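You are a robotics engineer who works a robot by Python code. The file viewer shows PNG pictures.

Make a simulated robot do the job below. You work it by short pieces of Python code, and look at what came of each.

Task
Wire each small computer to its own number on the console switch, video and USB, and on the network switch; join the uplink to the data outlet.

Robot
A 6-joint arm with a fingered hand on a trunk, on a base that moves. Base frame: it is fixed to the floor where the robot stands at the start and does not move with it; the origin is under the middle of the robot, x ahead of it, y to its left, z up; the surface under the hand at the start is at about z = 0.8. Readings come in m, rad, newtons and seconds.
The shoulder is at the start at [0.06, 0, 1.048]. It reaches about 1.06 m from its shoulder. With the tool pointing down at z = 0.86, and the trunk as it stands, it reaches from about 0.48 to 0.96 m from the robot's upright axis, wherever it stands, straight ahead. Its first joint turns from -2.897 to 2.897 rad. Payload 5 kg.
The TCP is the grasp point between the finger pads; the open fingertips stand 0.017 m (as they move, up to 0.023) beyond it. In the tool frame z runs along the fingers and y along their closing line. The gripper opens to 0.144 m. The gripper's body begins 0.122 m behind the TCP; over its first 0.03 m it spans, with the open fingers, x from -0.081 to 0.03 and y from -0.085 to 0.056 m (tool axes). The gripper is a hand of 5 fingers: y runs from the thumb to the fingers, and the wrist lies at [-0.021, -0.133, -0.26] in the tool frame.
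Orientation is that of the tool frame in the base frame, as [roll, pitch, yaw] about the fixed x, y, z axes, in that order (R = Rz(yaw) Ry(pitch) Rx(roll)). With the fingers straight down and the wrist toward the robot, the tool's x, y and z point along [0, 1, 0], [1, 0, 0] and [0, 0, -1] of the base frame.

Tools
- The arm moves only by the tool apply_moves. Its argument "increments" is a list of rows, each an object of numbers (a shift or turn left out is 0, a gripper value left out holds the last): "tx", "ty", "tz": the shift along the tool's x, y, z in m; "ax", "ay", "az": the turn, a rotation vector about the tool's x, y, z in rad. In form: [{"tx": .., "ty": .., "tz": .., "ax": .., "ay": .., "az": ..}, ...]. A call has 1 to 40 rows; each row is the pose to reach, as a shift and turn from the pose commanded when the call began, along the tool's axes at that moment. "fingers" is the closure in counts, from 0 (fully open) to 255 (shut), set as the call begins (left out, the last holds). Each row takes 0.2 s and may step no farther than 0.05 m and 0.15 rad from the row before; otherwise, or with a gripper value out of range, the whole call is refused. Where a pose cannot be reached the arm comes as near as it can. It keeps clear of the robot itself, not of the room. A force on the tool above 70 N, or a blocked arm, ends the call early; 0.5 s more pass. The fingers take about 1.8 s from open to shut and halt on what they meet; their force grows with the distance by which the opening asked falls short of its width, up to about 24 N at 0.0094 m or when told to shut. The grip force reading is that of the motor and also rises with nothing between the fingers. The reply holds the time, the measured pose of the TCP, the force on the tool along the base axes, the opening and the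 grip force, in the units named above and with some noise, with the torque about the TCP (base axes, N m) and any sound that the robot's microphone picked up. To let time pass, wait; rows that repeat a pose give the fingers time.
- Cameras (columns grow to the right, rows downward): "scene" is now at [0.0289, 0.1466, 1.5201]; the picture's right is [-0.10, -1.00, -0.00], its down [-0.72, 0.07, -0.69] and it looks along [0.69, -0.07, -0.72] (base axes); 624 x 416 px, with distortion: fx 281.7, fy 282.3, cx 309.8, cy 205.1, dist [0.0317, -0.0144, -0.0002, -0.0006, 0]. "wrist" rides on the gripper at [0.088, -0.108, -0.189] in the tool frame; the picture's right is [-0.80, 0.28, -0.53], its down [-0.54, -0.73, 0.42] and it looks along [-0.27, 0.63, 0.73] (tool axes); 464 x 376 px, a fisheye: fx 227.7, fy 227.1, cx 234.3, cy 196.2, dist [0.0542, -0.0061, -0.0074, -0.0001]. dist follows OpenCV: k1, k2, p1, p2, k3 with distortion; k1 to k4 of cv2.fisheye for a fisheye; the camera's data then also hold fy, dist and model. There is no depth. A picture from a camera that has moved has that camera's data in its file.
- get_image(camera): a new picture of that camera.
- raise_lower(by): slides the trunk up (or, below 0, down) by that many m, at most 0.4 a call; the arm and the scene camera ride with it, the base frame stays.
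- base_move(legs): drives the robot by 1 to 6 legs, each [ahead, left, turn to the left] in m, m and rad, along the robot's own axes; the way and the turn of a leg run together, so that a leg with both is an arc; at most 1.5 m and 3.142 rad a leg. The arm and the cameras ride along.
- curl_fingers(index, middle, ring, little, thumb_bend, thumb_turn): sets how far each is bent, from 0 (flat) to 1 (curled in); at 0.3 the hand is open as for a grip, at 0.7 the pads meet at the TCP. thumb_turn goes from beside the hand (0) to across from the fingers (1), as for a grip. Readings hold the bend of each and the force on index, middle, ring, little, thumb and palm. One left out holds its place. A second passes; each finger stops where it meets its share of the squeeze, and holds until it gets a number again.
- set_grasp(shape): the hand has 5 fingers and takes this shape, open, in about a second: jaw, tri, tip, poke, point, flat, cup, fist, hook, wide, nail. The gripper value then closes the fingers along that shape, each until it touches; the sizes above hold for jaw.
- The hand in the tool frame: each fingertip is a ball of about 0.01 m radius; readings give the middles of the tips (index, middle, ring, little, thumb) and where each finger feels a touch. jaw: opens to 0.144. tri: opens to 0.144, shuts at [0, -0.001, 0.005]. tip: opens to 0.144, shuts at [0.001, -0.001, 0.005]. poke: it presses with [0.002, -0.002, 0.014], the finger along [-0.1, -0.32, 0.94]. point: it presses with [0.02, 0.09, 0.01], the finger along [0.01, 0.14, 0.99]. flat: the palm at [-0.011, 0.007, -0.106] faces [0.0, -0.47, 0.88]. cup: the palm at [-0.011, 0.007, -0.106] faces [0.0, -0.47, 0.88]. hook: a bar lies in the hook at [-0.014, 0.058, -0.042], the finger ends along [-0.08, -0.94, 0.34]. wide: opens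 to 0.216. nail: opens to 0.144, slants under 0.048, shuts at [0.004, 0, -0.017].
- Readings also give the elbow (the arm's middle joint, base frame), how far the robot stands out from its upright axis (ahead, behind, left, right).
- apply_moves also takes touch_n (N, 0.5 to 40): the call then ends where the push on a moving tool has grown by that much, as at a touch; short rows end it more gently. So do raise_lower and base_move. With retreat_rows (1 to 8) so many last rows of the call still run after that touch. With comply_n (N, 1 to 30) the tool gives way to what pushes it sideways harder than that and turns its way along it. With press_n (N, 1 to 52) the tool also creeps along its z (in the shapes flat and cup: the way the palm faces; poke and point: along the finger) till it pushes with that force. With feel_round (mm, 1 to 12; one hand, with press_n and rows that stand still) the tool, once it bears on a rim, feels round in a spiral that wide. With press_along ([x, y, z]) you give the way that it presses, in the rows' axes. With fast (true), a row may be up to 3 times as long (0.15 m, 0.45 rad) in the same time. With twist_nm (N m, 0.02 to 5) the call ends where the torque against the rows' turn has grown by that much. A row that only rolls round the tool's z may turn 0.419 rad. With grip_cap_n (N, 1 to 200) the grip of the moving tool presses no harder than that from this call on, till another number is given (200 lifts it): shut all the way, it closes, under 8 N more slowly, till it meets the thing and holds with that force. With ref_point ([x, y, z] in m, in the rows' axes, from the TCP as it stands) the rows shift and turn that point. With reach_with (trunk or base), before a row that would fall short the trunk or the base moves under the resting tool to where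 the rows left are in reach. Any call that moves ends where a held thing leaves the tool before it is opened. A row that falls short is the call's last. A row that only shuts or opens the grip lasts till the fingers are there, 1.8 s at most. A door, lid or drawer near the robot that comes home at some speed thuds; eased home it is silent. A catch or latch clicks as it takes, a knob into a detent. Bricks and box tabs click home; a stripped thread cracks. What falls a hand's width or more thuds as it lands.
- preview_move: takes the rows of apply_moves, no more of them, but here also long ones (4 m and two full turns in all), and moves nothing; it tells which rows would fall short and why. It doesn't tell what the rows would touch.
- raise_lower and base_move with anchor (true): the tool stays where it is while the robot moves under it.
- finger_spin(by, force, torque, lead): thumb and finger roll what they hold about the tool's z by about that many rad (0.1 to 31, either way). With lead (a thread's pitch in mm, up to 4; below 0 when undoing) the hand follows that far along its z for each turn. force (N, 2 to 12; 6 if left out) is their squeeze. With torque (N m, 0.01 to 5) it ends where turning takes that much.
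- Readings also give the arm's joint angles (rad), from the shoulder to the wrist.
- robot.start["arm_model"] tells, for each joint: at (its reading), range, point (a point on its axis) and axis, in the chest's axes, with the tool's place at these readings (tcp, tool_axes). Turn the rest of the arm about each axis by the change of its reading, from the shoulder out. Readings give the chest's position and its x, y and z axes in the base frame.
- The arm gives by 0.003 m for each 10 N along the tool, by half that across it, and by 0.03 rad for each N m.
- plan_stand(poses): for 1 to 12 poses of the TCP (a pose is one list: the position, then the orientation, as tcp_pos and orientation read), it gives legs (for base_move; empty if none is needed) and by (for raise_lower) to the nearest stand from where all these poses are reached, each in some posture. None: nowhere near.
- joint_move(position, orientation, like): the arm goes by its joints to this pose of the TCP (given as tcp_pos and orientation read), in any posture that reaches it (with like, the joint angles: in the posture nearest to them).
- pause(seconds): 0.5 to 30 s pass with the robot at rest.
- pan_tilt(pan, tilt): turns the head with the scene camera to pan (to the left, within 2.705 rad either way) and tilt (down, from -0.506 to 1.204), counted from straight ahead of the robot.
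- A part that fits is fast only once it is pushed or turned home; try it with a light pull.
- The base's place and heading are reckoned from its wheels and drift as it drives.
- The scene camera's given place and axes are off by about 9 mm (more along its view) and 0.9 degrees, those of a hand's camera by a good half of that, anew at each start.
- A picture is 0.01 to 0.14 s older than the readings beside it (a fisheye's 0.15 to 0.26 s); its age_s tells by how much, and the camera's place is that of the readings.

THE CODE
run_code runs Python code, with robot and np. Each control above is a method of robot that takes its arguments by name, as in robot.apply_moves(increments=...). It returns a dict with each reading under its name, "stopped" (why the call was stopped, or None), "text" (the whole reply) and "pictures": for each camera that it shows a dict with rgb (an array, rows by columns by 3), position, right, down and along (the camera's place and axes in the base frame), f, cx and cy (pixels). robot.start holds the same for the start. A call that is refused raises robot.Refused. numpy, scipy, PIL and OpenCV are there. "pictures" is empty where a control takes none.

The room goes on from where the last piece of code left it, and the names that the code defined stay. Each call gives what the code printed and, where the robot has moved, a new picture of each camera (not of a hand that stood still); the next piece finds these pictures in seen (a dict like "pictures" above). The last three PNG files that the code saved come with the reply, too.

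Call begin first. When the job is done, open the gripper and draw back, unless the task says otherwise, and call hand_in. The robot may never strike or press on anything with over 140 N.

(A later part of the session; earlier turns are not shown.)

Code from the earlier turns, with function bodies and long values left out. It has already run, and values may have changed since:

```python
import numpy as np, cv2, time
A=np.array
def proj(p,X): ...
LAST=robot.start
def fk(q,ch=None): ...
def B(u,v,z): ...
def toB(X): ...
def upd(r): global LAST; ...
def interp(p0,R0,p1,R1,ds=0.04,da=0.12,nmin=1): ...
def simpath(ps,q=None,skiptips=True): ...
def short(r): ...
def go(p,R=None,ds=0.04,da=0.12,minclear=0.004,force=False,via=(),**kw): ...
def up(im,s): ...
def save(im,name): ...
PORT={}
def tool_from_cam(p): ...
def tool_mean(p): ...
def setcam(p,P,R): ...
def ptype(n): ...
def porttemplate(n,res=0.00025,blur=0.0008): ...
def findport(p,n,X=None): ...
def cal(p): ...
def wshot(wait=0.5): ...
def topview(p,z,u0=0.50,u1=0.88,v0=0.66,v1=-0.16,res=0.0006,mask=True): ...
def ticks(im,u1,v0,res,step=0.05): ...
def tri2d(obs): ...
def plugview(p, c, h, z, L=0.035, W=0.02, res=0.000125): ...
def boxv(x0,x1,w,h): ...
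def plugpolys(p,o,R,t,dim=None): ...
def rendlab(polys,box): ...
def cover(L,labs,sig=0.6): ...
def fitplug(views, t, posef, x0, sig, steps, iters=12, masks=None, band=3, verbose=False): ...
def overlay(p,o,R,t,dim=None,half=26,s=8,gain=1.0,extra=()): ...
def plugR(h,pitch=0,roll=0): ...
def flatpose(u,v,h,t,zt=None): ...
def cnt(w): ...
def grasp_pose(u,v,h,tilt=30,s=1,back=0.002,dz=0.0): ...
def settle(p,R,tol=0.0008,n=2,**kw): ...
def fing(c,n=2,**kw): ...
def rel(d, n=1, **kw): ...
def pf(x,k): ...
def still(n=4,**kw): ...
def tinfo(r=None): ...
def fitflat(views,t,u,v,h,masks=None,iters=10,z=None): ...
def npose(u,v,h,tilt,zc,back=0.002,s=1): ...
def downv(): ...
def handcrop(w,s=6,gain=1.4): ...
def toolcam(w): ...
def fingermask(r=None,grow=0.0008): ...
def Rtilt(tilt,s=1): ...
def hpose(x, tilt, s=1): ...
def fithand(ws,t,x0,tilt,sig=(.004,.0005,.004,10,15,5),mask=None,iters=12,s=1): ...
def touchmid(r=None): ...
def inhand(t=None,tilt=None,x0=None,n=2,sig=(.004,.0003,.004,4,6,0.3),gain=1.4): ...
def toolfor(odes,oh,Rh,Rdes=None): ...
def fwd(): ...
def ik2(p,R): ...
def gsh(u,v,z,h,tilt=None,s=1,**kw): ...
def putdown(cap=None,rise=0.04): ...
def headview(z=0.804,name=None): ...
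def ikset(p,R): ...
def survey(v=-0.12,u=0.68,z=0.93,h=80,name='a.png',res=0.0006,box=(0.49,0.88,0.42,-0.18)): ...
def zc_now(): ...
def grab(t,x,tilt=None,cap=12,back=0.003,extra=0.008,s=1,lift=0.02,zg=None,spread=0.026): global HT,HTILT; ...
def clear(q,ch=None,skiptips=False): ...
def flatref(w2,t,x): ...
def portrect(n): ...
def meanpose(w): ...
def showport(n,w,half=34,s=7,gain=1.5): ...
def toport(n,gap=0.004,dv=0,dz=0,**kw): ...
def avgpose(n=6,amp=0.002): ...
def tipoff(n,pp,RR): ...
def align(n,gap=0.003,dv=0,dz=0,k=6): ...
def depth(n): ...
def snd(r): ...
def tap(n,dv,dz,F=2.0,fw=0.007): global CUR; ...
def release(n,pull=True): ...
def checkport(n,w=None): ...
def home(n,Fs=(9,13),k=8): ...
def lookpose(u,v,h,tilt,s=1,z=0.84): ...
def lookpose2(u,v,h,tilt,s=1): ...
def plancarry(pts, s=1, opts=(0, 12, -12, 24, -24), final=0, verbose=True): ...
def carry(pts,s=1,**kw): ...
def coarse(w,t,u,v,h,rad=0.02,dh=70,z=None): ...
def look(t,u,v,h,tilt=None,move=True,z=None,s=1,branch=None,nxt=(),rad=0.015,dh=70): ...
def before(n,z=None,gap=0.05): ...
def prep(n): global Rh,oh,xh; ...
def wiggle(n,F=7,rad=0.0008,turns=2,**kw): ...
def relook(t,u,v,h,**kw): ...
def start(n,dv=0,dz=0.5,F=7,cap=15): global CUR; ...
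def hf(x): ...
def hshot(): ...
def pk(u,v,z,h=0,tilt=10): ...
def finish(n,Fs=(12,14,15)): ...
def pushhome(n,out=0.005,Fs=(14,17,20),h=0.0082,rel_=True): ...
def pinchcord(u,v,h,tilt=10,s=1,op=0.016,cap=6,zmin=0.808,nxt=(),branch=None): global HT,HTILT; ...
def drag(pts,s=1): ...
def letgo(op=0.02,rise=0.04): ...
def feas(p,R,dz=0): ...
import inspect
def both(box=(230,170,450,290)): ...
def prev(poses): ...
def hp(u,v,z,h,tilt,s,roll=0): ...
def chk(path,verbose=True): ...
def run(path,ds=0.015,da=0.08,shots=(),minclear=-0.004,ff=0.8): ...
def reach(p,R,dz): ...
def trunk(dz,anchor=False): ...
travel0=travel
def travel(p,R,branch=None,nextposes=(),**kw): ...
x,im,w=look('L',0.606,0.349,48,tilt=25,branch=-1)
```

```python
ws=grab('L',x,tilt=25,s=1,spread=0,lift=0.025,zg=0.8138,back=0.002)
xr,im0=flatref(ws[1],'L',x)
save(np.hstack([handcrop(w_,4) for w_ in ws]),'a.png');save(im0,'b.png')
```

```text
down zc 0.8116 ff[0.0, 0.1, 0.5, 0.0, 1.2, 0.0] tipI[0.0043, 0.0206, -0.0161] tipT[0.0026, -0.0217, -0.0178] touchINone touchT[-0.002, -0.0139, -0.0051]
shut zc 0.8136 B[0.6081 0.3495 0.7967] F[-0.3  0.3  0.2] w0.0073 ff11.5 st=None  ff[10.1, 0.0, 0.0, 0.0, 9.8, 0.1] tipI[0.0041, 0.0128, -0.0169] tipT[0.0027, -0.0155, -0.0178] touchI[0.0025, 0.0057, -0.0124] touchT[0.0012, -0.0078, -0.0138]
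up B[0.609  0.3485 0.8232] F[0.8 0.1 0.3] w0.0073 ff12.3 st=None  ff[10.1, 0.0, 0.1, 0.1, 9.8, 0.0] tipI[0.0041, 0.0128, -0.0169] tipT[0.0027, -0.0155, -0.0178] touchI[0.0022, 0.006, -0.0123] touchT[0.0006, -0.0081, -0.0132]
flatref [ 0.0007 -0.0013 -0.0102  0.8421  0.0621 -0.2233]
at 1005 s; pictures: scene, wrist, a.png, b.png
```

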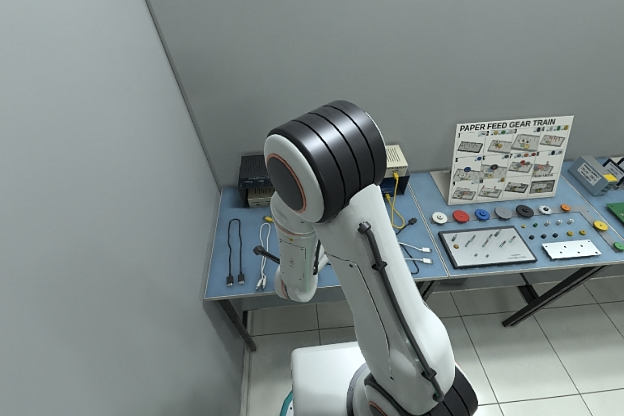

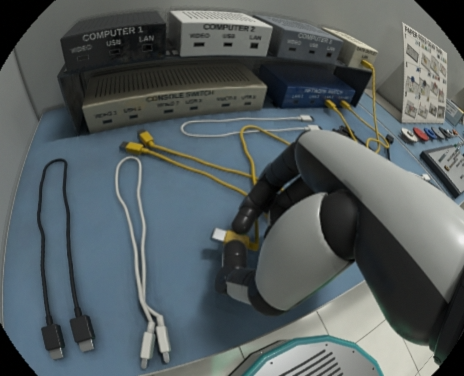

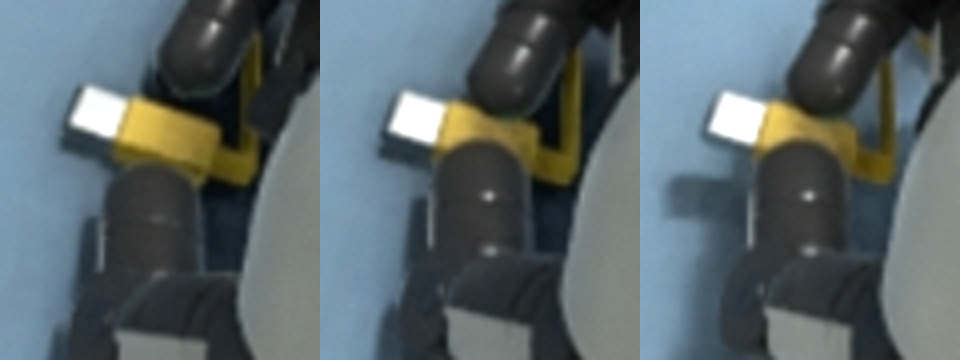

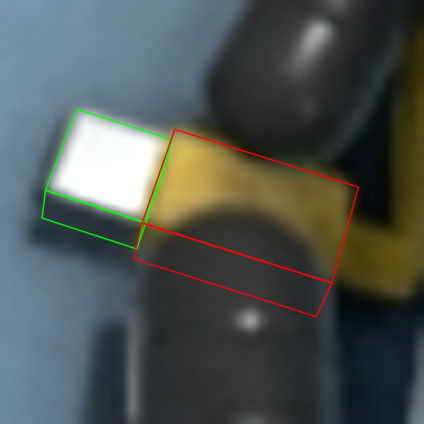

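```python
path=plancarry([(0.66,0.33,0.93,40),(0.71,0.28,1.08,25),(0.72,0.23,1.22,15),(0.70,0.20,1.35,10)],final=1)
if path and chk(path): run(path[:3],shots=(1,2))
```

```text
plan 0.49 [-0.36 -0.26  0.    1.9   2.69 -1.38 -0.54]
True [-0.36 -0.26  0.    1.9   2.69 -1.38 -0.54] (0.08000383986067253, 'table', 1) 0.16 every row is in reach

0 B[0.6607 0.3334 0.9127] F[ 0.4  0.8 -0.2] w0.0073 ff12.2 st=None  9.9 []
1 B[0.7147 0.2828 1.0612] F[ 0.  -0.8  0. ] w0.0075 ff12.0 st=None  9.5 []
2 B[0.7237 0.2286 1.2038] F[-0.4 -0.7 -0.3] w0.0075 ff11.9 st=None  9.6 []
at 1014 s; pictures: scene, wrist, a.png
```

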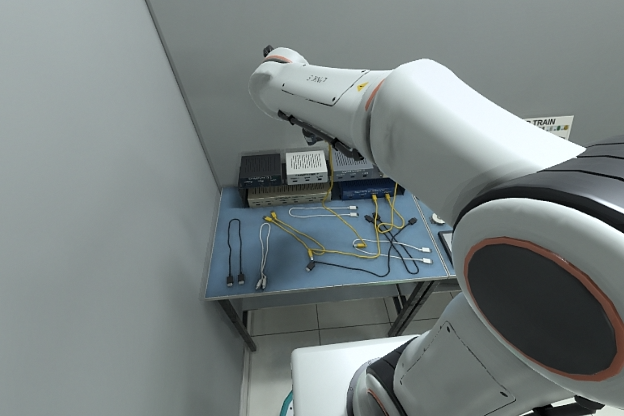

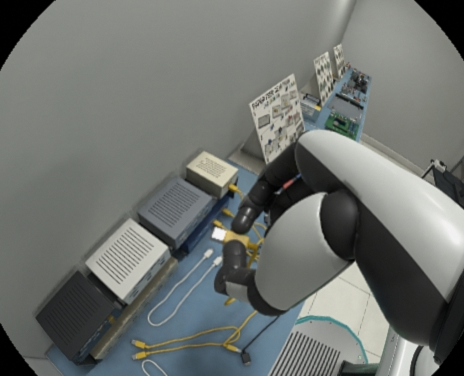

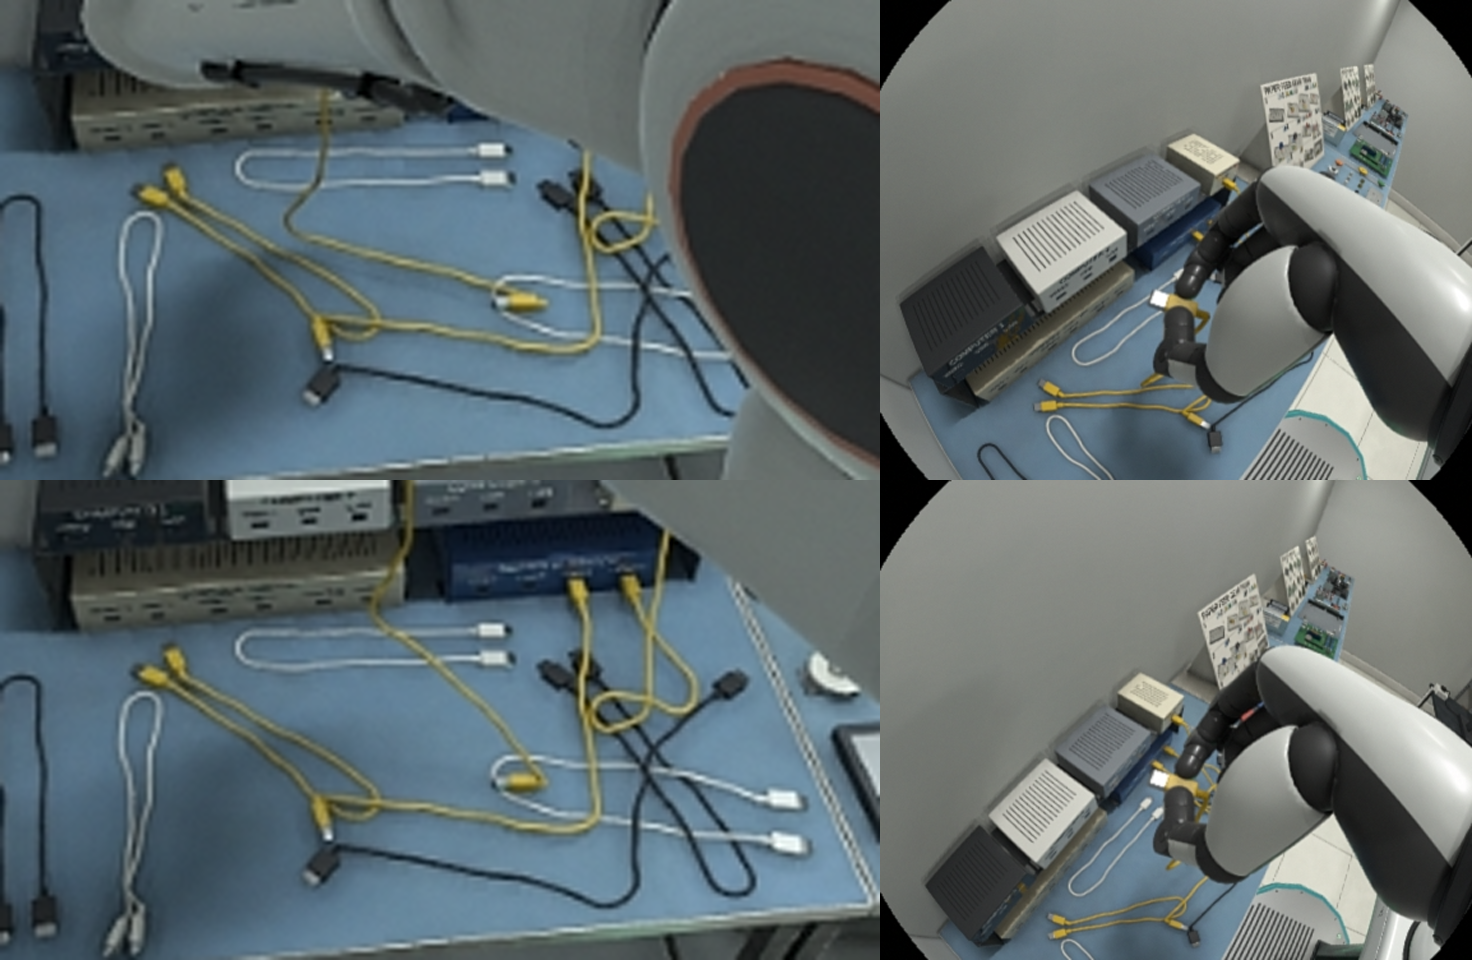

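```python
def both(box=None):
    h=hshot();w=wshot()
    c=proj(h,A([B(0.88,0.6,0.8),B(0.5,0.6,0.8),B(0.5,-0.16,0.8),B(0.88,-0.16,0.8)]));x0,y0=np.maximum(c.min(0).astype(int),0);x1,y1=c.max(0).astype(int)
    a=h['rgb'][y0:y1,x0:x1];a=cv2.resize(a,(1000,int(a.shape[0]*1000/a.shape[1])),interpolation=cv2.INTER_CUBIC);a=a[:480]
    a=np.vstack([a,np.zeros((480-a.shape[0],1000,3),np.uint8)])
    return np.hstack([a,cv2.resize(w['rgb'],(592,480),interpolation=cv2.INTER_CUBIC)])
path=plancarry([(0.70,0.14,1.28,10),(0.70,0.13,1.37,10)],final=1)
if path and chk(path): run(path,shots=(0,1))
```

```text
plan 0.26 [-0.17 -0.31  0.    1.89  2.73 -1.26 -0.77]
True [-0.17 -0.31  0.    1.89  2.73 -1.26 -0.77] (0.3057066575193619, 'bwall', 0) 0.05 every row is in reach

0 B[0.7039 0.1409 1.2623] F[-0.1  0.6 -0.3] w0.0075 ff12.1 st=None  9.4 []
1 B[0.7072 0.1322 1.3561] F[ 0.2 -0.  -0.7] w0.0075 ff11.7 st=None  9.4 []
at 1019 s; pictures: scene, wrist, a.png
```

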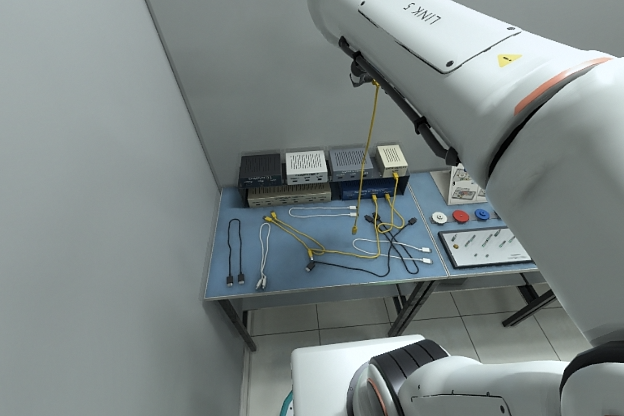

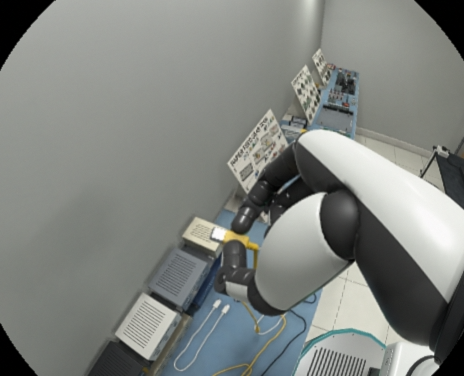

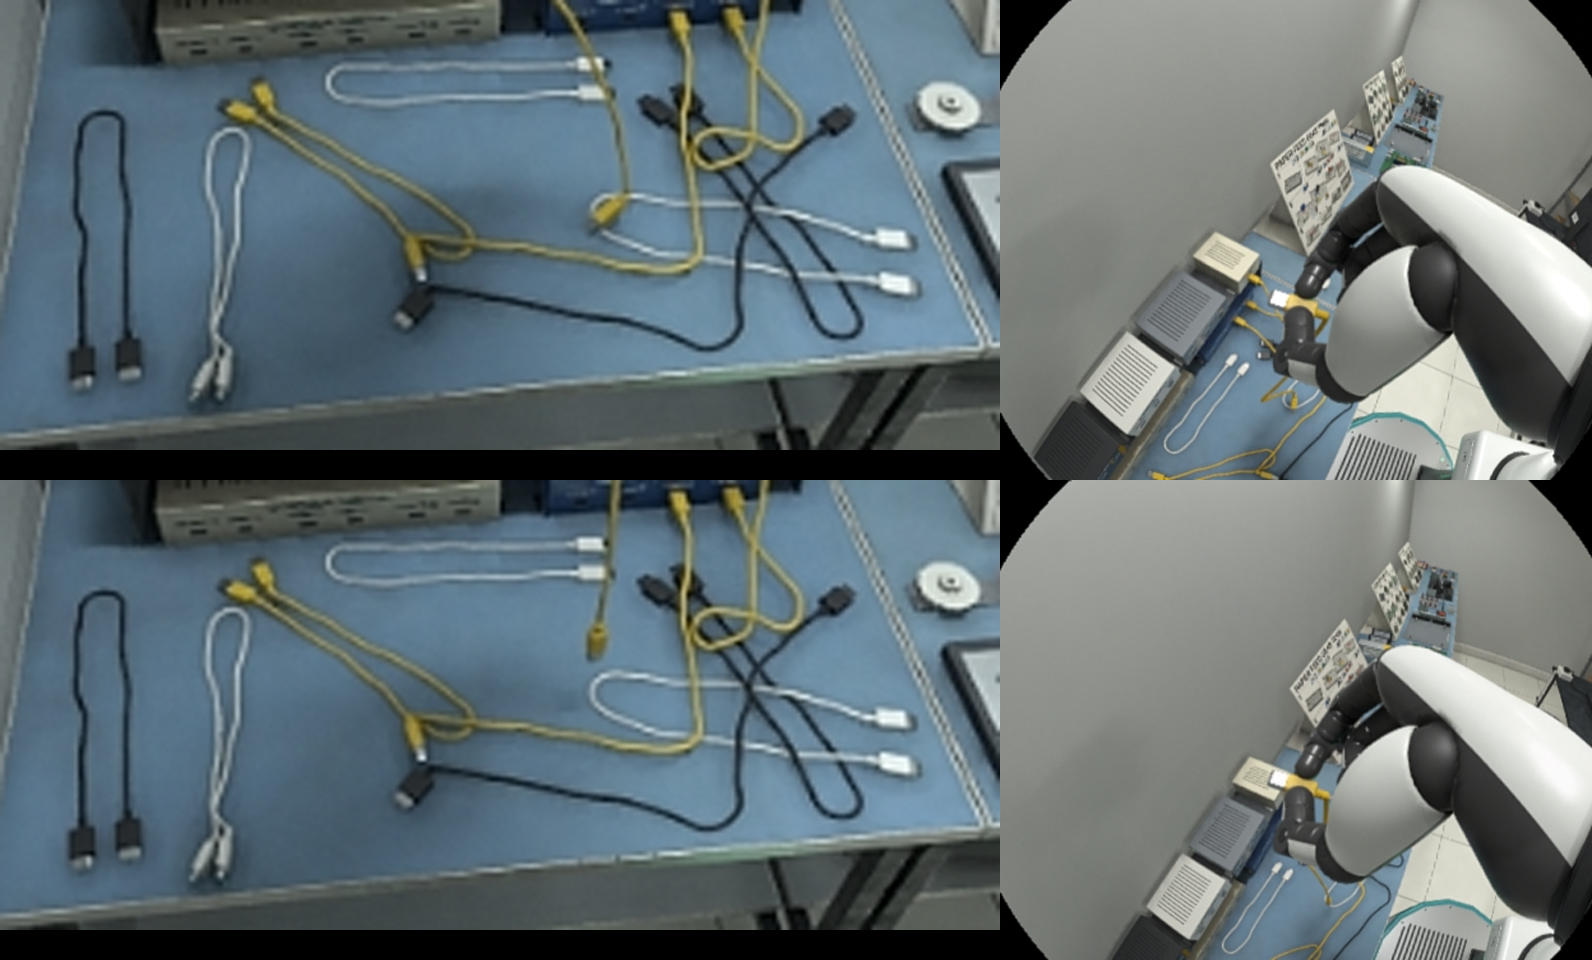

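```python
pts=[(0.62,0.38,1.37,5),(0.62,0.38,1.325,5),(0.665,0.37,1.29,0),(0.72,0.32,1.20,-5),(0.735,0.22,1.10,-10),(0.74,0.12,0.99,-10),(0.765,0.065,0.89,0),before('N2')]
path=plancarry(pts)
if path and chk(path):
    run(path[:1],ds=0.01);robot.pause(seconds=2);still(1);run(path[1:5],shots=(1,2,3))
```

```text
plan 1.64 [-0.03  0.76  0.    1.95  1.82 -0.77  0.2 ]
True [-0.03  0.76  0.    1.95  1.82 -0.77  0.2 ] (0.0487840216235085, 'table', 1) 0.14 every row is in reach

0 B[0.6314 0.3809 1.3535] F[-0.4 -0.1 -0.4] w0.0075 ff11.8 st=None  9.4 []
0 B[0.6304 0.3785 1.312 ] F[-0.1  0.2 -0.5] w0.0075 ff11.8 st=None  9.3 []
1 B[0.6721 0.3716 1.2752] F[ 0.7 -0.2 -0.9] w0.0075 ff12.0 st=None  9.4 []
2 B[0.7261 0.3189 1.1821] F[ 0.1 -0.9  0.6] w0.0075 ff12.0 st=None  9.4 []
3 B[0.7408 0.2195 1.0816] F[ 0.4 -0.1  0.1] w0.0074 ff12.0 st=None  9.8 []
at 1038 s; pictures: scene, wrist, a.png
```

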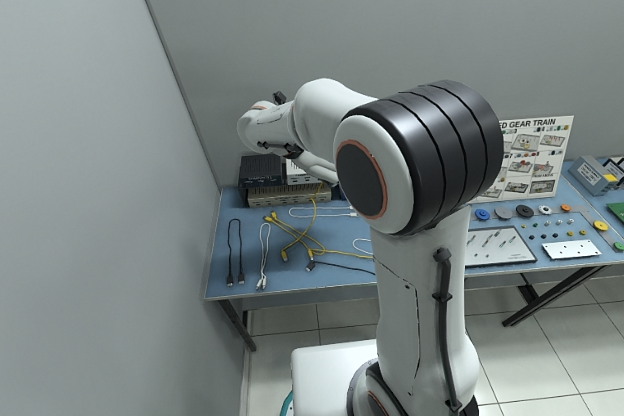

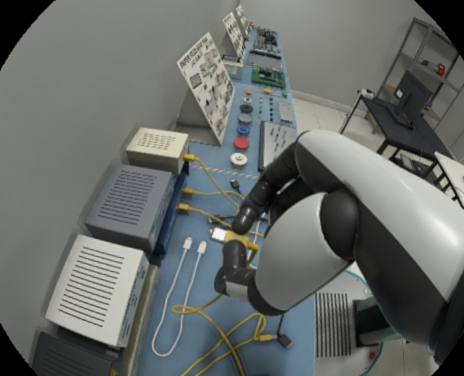

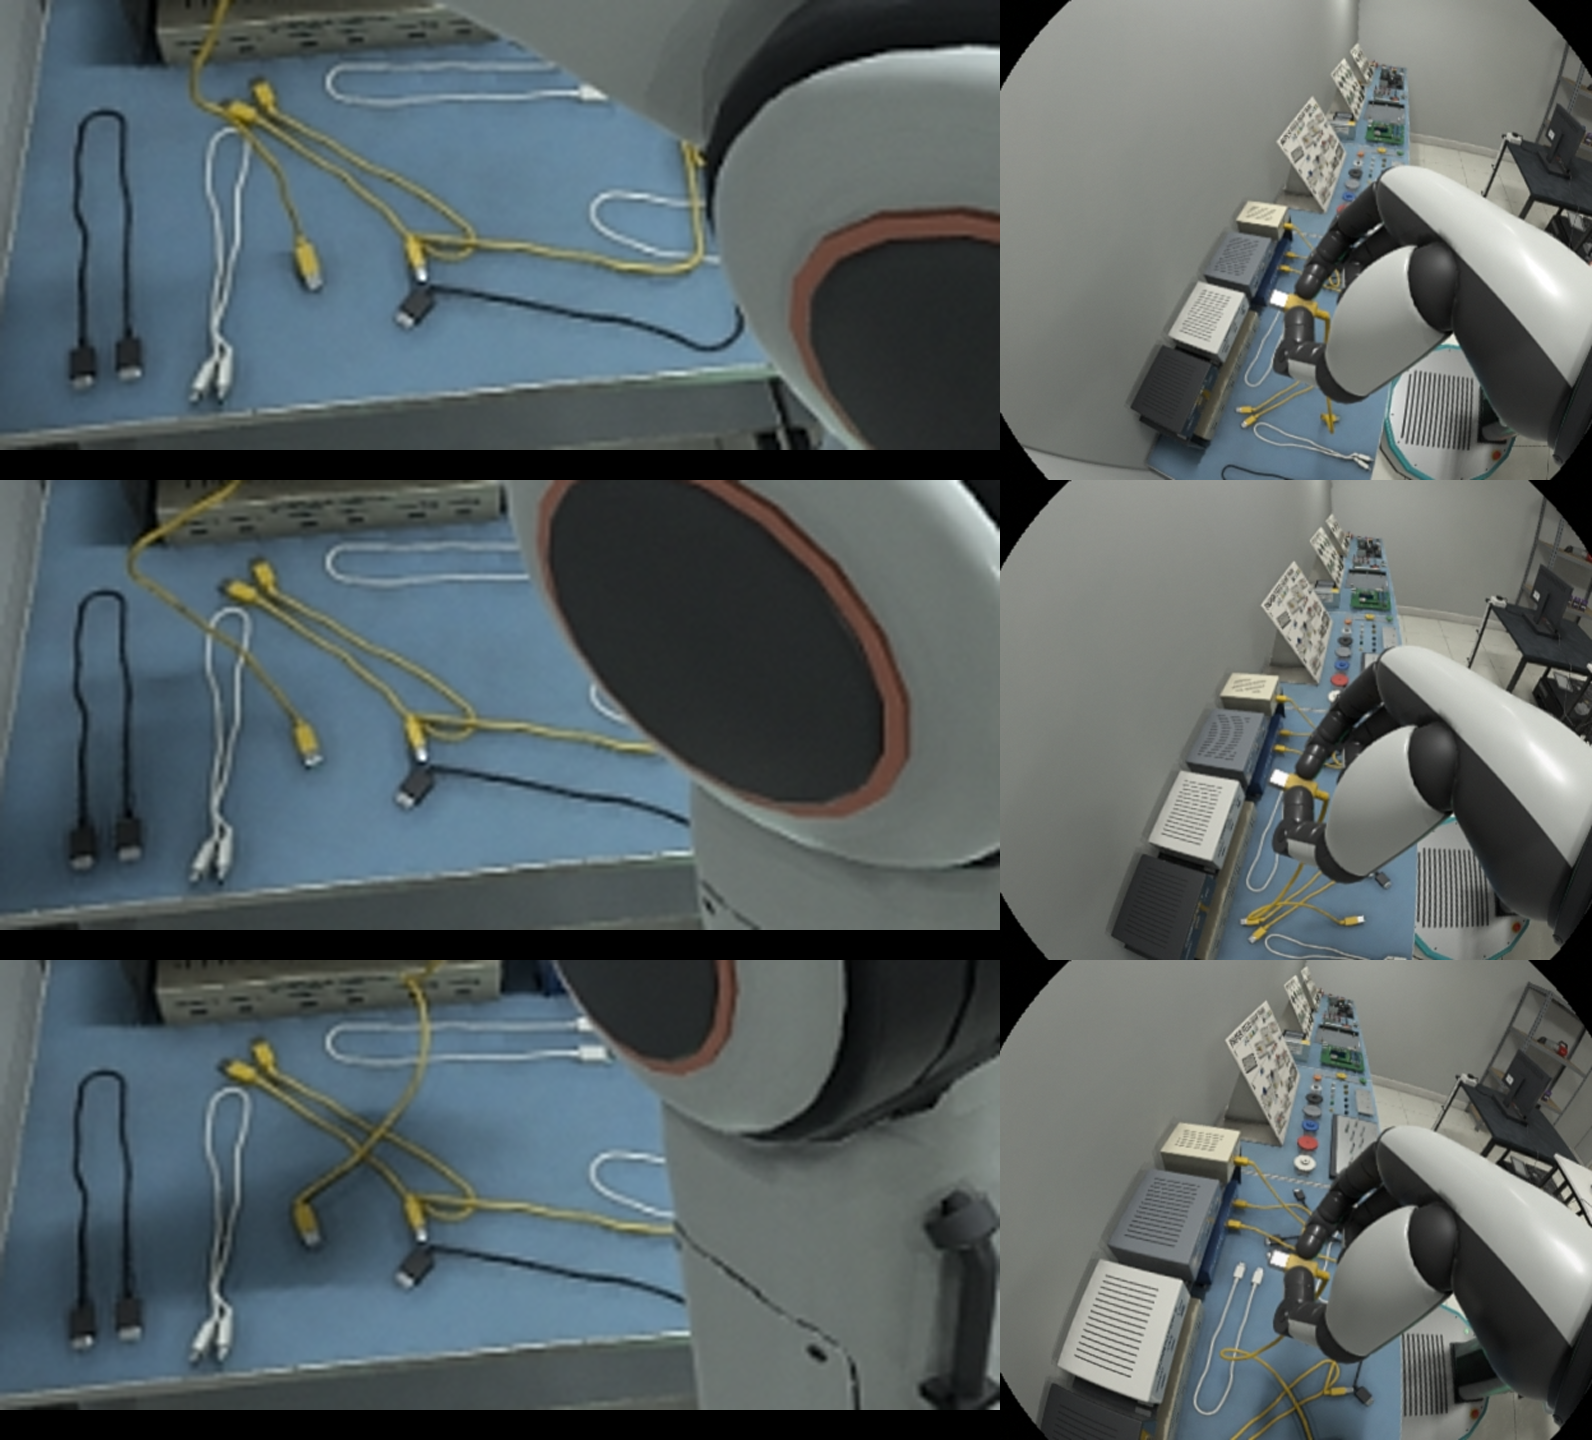

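```python
pts=[(0.70,0.08,1.02,-15),(0.68,-0.02,0.93,-25),(0.69,0.0,0.87,-25)]
path=plancarry(pts,final=1)
if path and chk(path): run(path,shots=(0,1,2))
```

```text
plan 0.11 [ 0.    0.62  0.    2.07  2.22 -0.98  0.29]
True [ 0.    0.62  0.    2.07  2.22 -0.98  0.29] (0.08730695853667328, 'table', 1) 0.06 every row is in reach

0 B[0.7064 0.0783 1.0025] F[ 0.4  0.3 -0.2] w0.0074 ff12.5 st=None  9.8 []
off by 0.0042 0.005 time: 1044.2
tcp_pos: [0.6489, -0.2033, 0.9126]
orientation: [3.141, -0.435, -0.711]
force: [-0.1, -0.3, 0.0]
torque: [0.06, -0.03, 0.01]
width: 0.0074
finger_force: 12.1
shape: nail
bend: [0.74, 1.0, 1.0, 1.0, 0.53, 1.0]
finger forces: [9.8, 0.1, 0.1, 0.0, 9.5, 0.1]
fingertips: [[0.005, 0.0127, -0.
1 B[ 0.6796 -0.0228  0.9126] F[-0.  -0.3  0. ] w0.0074 ff12.1 st=None  9.8 []
2 B[ 0.696  -0.0013  0.8536] F[-0.5 -0.8  0.2] w0.0074 ff12.2 st=None  9.8 []
at 1047 s; pictures: scene, wrist, a.png
```

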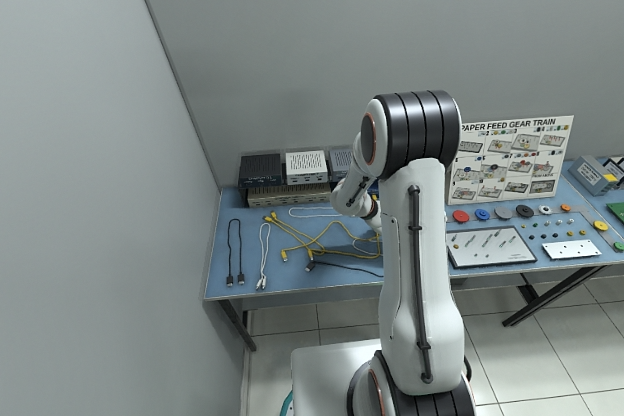

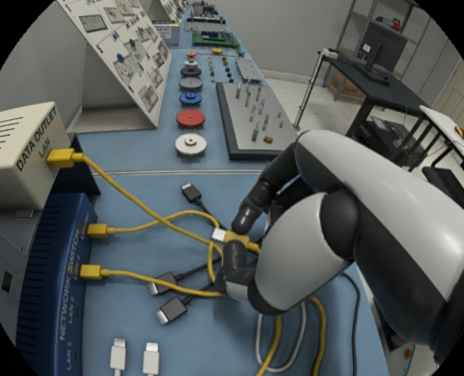

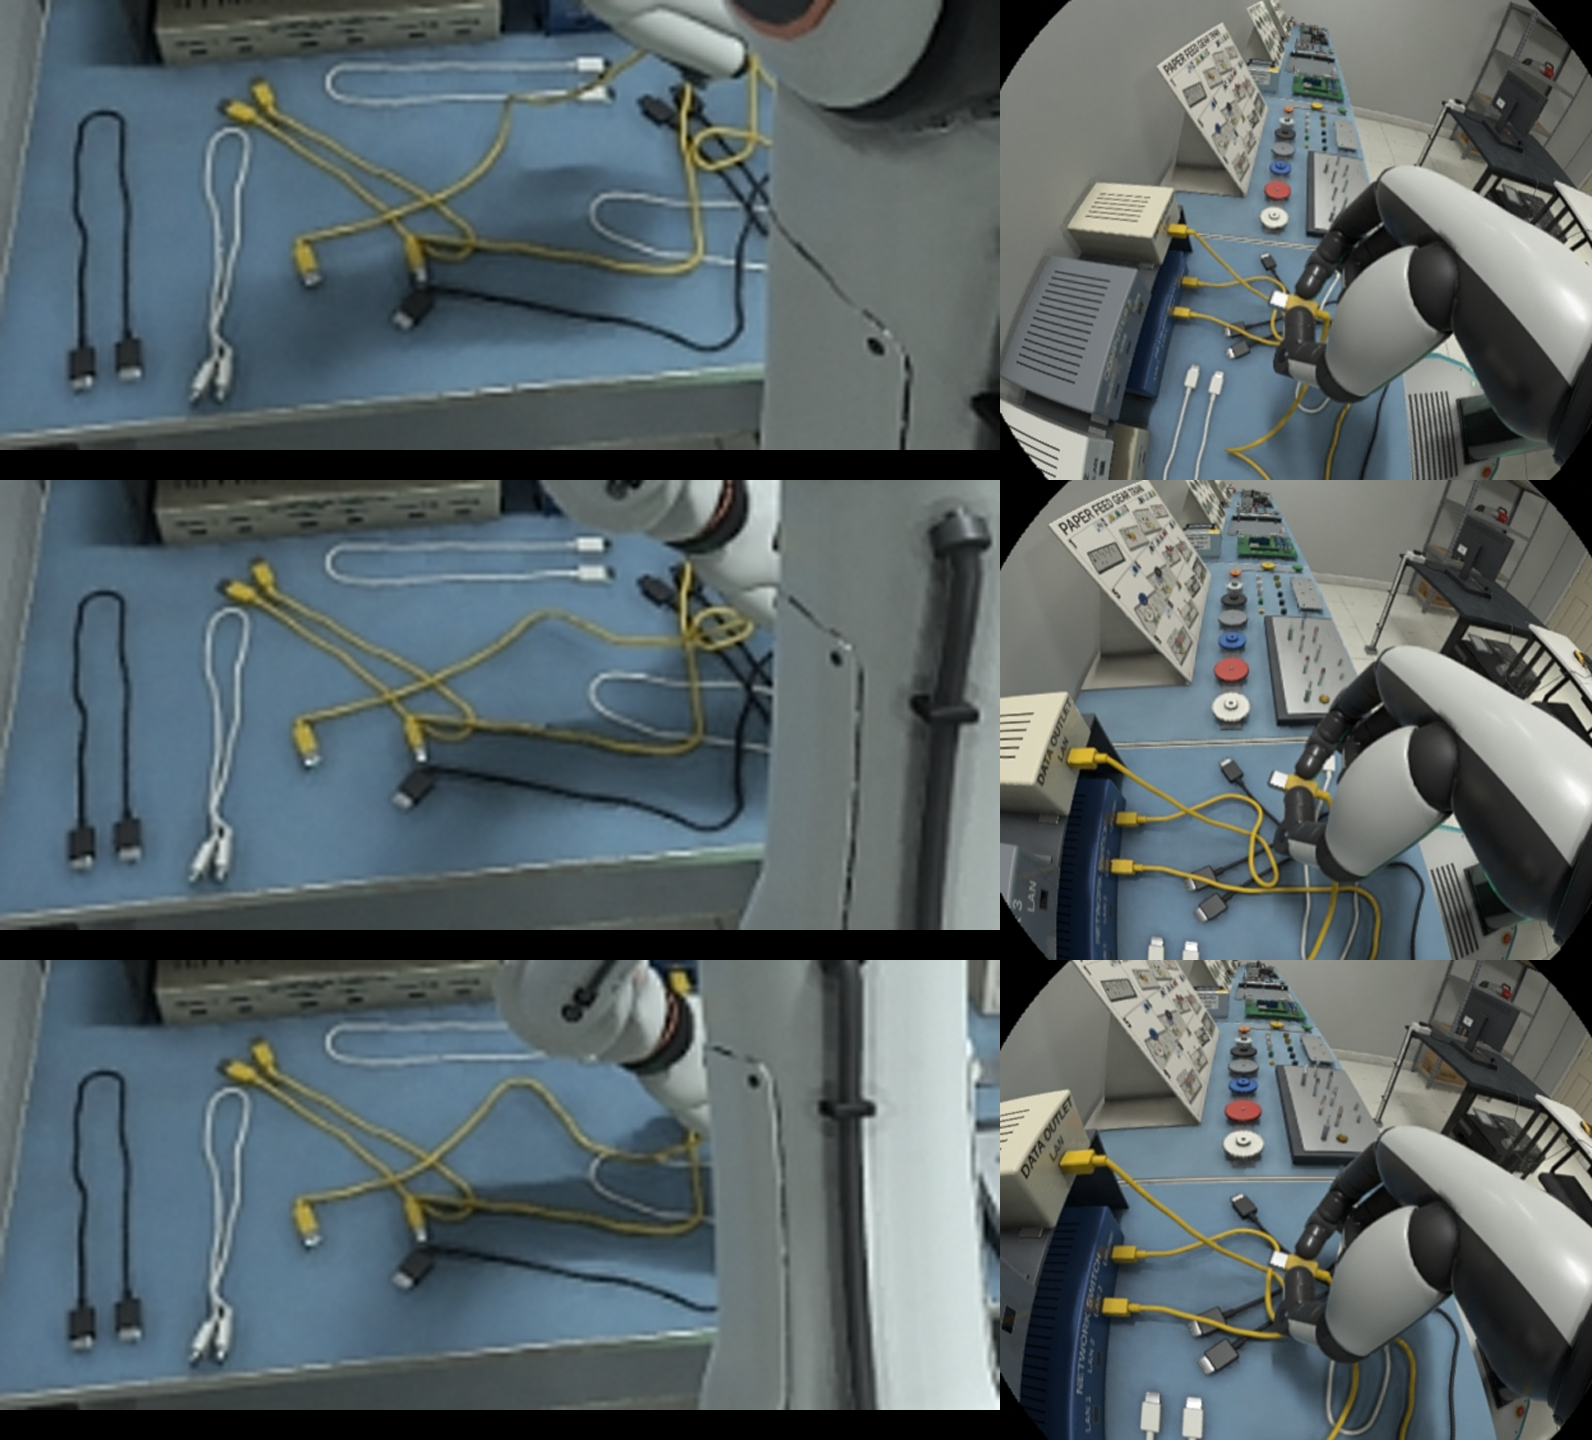

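```python
n='N2'
path=plancarry([(0.73,0.04,0.855,-10),before(n)])
if path and chk(path):
    run(path,shots=(1,))
    im1=prep(n);toport(n,0.02);im2=prep(n);w=wshot();im3=showport(n,w)[0]
    save(np.hstack([im1,im2]),'b.png');save(im3,'c.png')
```

```text
plan 0.11 [-0.04  0.75  0.    1.96  1.82 -0.78  0.21]
True [-0.04  0.75  0.    1.96  1.82 -0.78  0.21] (0.04878454736013573, 'table', 1) 0.08 every row is in reach

0 B[0.7352 0.0405 0.8392] F[ 0.9 -0.   0.2] w0.0074 ff12.5 st=None  9.9 []
1 B[0.7872 0.0576 0.815 ] F[-0.9  0.5 -0.3] w0.0074 ff12.2 st=None  9.8 []
hand [ 0.0004 -0.0001 -0.0088  1.691  -0.8741  0.1265] touch [ 0.0016 -0.0007 -0.0121]
hand [ 0.0007 -0.0006 -0.0097  1.7506 -0.9497  0.1956] touch [ 0.0013 -0.0013 -0.0112]
tip-port mm [-18.5   2.7  -0. ] ypr [ 0.5 -0.2  0. ]
at 1053 s; pictures: scene, wrist, a.png, b.png, c.png
```

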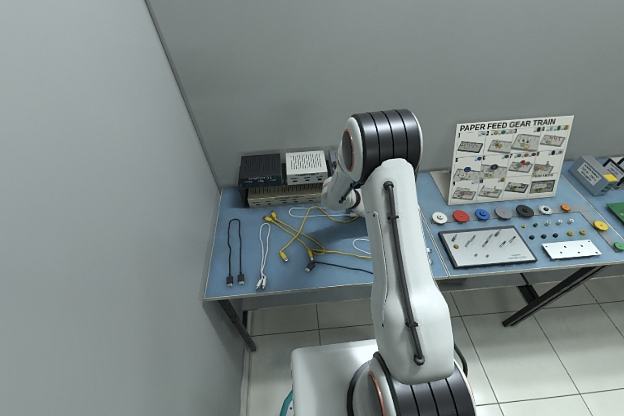

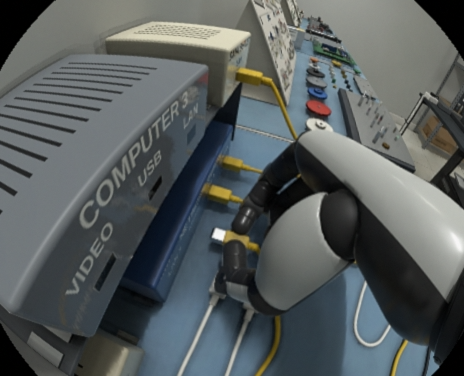

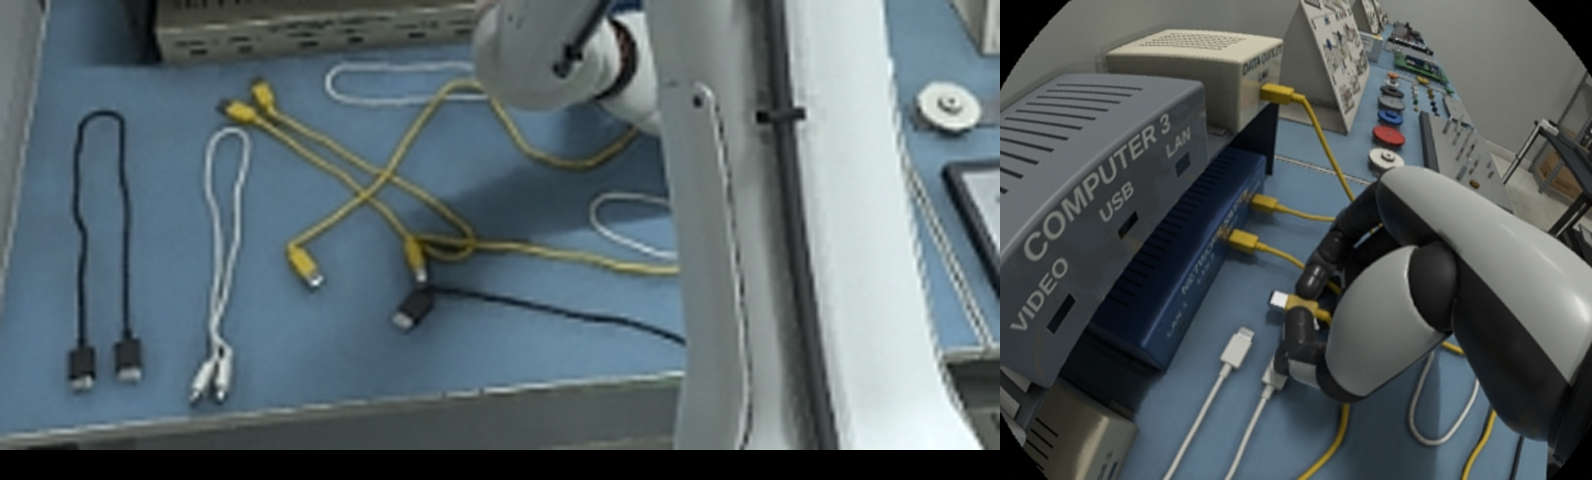

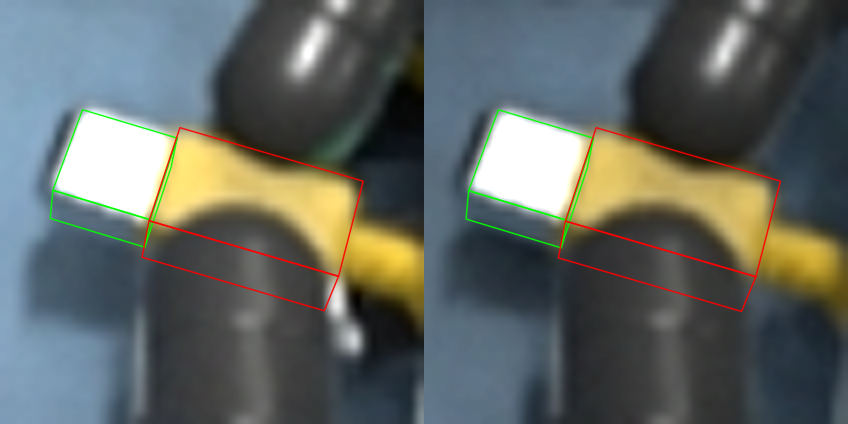

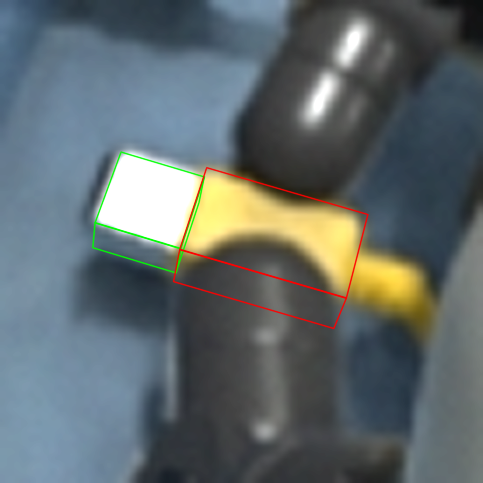

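```python
im=start(n);save(im,'a.png')
```

```text
align corr mm [3.  1.7 0.3]
touch [0.4 0.7 3.3] B[0.8411 0.0582 0.8137] F[0.1 0.  0.3] w0.0073 ff12.3 st=sto
press [4.2 0.2 3. ] B[0.8448 0.0577 0.8135] F[-7.4 -0.5  4.1] w0.0074 ff14.9 st=None  ff[17.1, 0.0, 0.1, 0.0, 13.8, 0.0] tipI[0.0044, 0.0134, -0.016] tipT[0.0028, -0.0154, -0.0174] touchI[-0.0008, 0.0058, -0.0093] touchT[-0.0007, -0.0084, -0.0091] []
tip-port mm [ 3.6 -0.3  1.6] ypr [-0.1 -0.2 -0.2]
at 1062 s; pictures: scene, wrist, a.png
```

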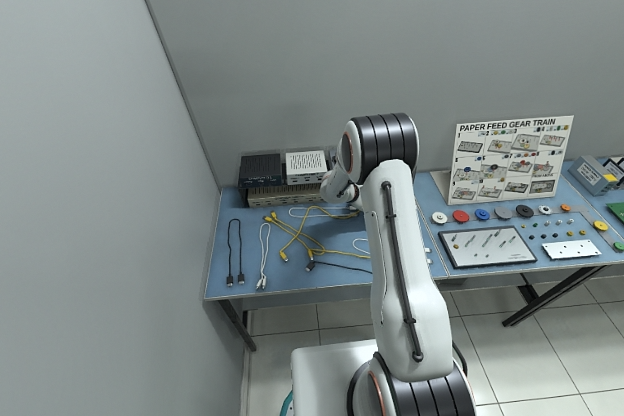

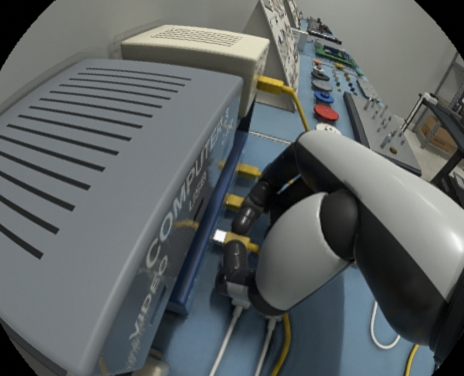

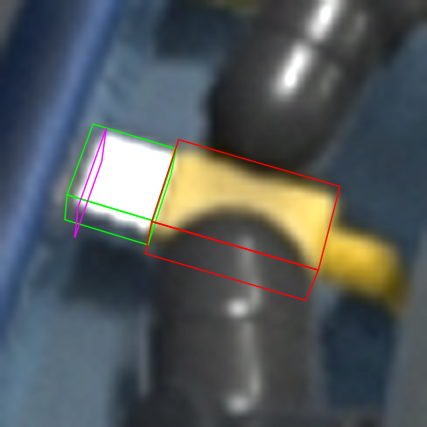

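```python
r=still(3,press_n=1,press_along=fwd());r=rel([-0.008,0,0],n=4);print(short(r))
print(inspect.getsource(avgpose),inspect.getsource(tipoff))
for i in range(8):
    r=still(1);print(np.round(depth(n),1),r['chest position'],r['joint angles'], np.round(toB(fk(A(r['joint angles']))[0]),4))
xh2,oh2,Rh2,im=inhand(x0=xr,sig=(.003,.0003,.003,5,6,0.3));save(im,'a.png')
```

```text
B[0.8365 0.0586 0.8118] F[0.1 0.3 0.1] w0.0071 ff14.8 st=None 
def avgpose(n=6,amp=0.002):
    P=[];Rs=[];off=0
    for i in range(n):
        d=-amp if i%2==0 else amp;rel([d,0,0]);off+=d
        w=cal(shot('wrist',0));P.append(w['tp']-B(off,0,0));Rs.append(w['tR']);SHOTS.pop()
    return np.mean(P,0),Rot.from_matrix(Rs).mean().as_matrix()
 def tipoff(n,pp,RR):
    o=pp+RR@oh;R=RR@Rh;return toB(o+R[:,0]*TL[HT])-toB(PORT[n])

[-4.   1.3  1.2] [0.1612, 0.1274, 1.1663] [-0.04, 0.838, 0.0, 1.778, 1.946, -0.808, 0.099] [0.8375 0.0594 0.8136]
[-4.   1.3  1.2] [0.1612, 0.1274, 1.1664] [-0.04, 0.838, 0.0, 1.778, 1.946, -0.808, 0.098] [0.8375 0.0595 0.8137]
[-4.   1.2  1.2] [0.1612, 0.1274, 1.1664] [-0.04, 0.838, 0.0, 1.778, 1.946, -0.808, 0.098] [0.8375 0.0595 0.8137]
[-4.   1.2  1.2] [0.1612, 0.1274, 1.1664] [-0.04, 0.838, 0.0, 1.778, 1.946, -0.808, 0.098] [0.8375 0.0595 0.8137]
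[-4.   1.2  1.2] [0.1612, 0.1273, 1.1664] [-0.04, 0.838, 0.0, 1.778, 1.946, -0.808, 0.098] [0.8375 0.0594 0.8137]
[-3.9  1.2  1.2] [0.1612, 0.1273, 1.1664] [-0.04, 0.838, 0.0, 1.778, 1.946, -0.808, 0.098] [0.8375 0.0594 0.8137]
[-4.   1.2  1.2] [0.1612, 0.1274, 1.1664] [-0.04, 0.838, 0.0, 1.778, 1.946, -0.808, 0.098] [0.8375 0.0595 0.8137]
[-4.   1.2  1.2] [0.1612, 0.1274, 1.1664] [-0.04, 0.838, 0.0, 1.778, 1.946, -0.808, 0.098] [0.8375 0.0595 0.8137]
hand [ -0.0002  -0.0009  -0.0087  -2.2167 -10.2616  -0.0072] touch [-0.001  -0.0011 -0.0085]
at 1067 s; pictures: scene, wrist, a.png
```

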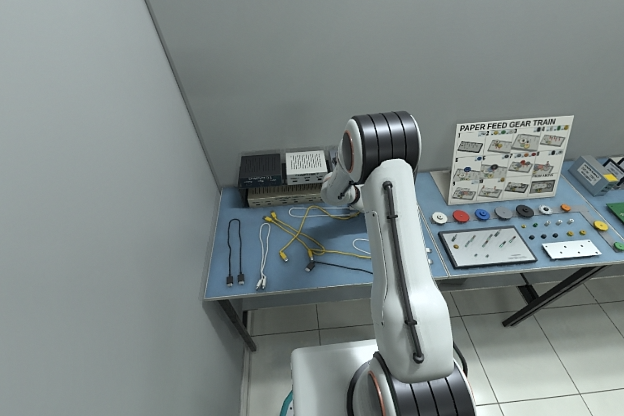

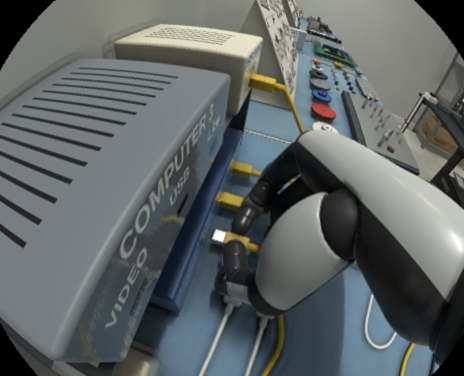

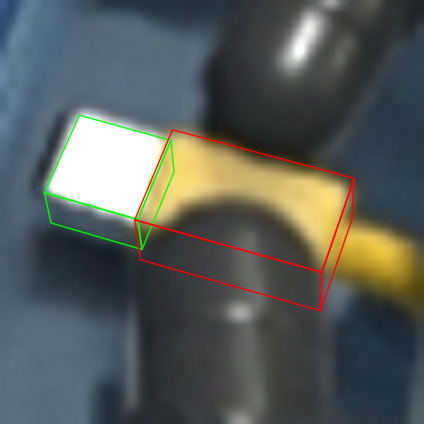

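```python
rel([-0.075,0.03,0.012],n=5)
def ovl(w,names,s=3,box=(60,60,330,330)):
    im=up(w['rgb'],s).copy()
    for m in names:
        uv=proj(w,portrect(m));cv2.polylines(im,[np.round(((uv+0.5)*s-0.5)*16).astype(np.int32)],True,(255,0,255),1,cv2.LINE_AA,4)
    return im[box[1]*s:box[3]*s,box[0]*s:box[2]*s]
w=wshot();a=np.clip(ovl(w,['N1','N2','N3','NU','P3L','P3U','P3V'],5,(70,110,230,300)).astype(float)*1.5,0,255).astype(np.uint8)
trunk(0,anchor=True);rel([0.001,0,0])
w=wshot();b=np.clip(ovl(w,['N1','N2','N3','NU','P3L','P3U','P3V'],5,(70,110,230,300)).astype(float)*1.5,0,255).astype(np.uint8)
save(np.hstack([a,b]),'a.png')
```

```text
trunk B[0.7614 0.0895 0.8225] F[ 0.2  0.1 -0.1] w0.0073 ff14.9 st=None  [0.1603, 0.1268, 1.0469]
at 1073 s; pictures: scene, wrist, a.png
```

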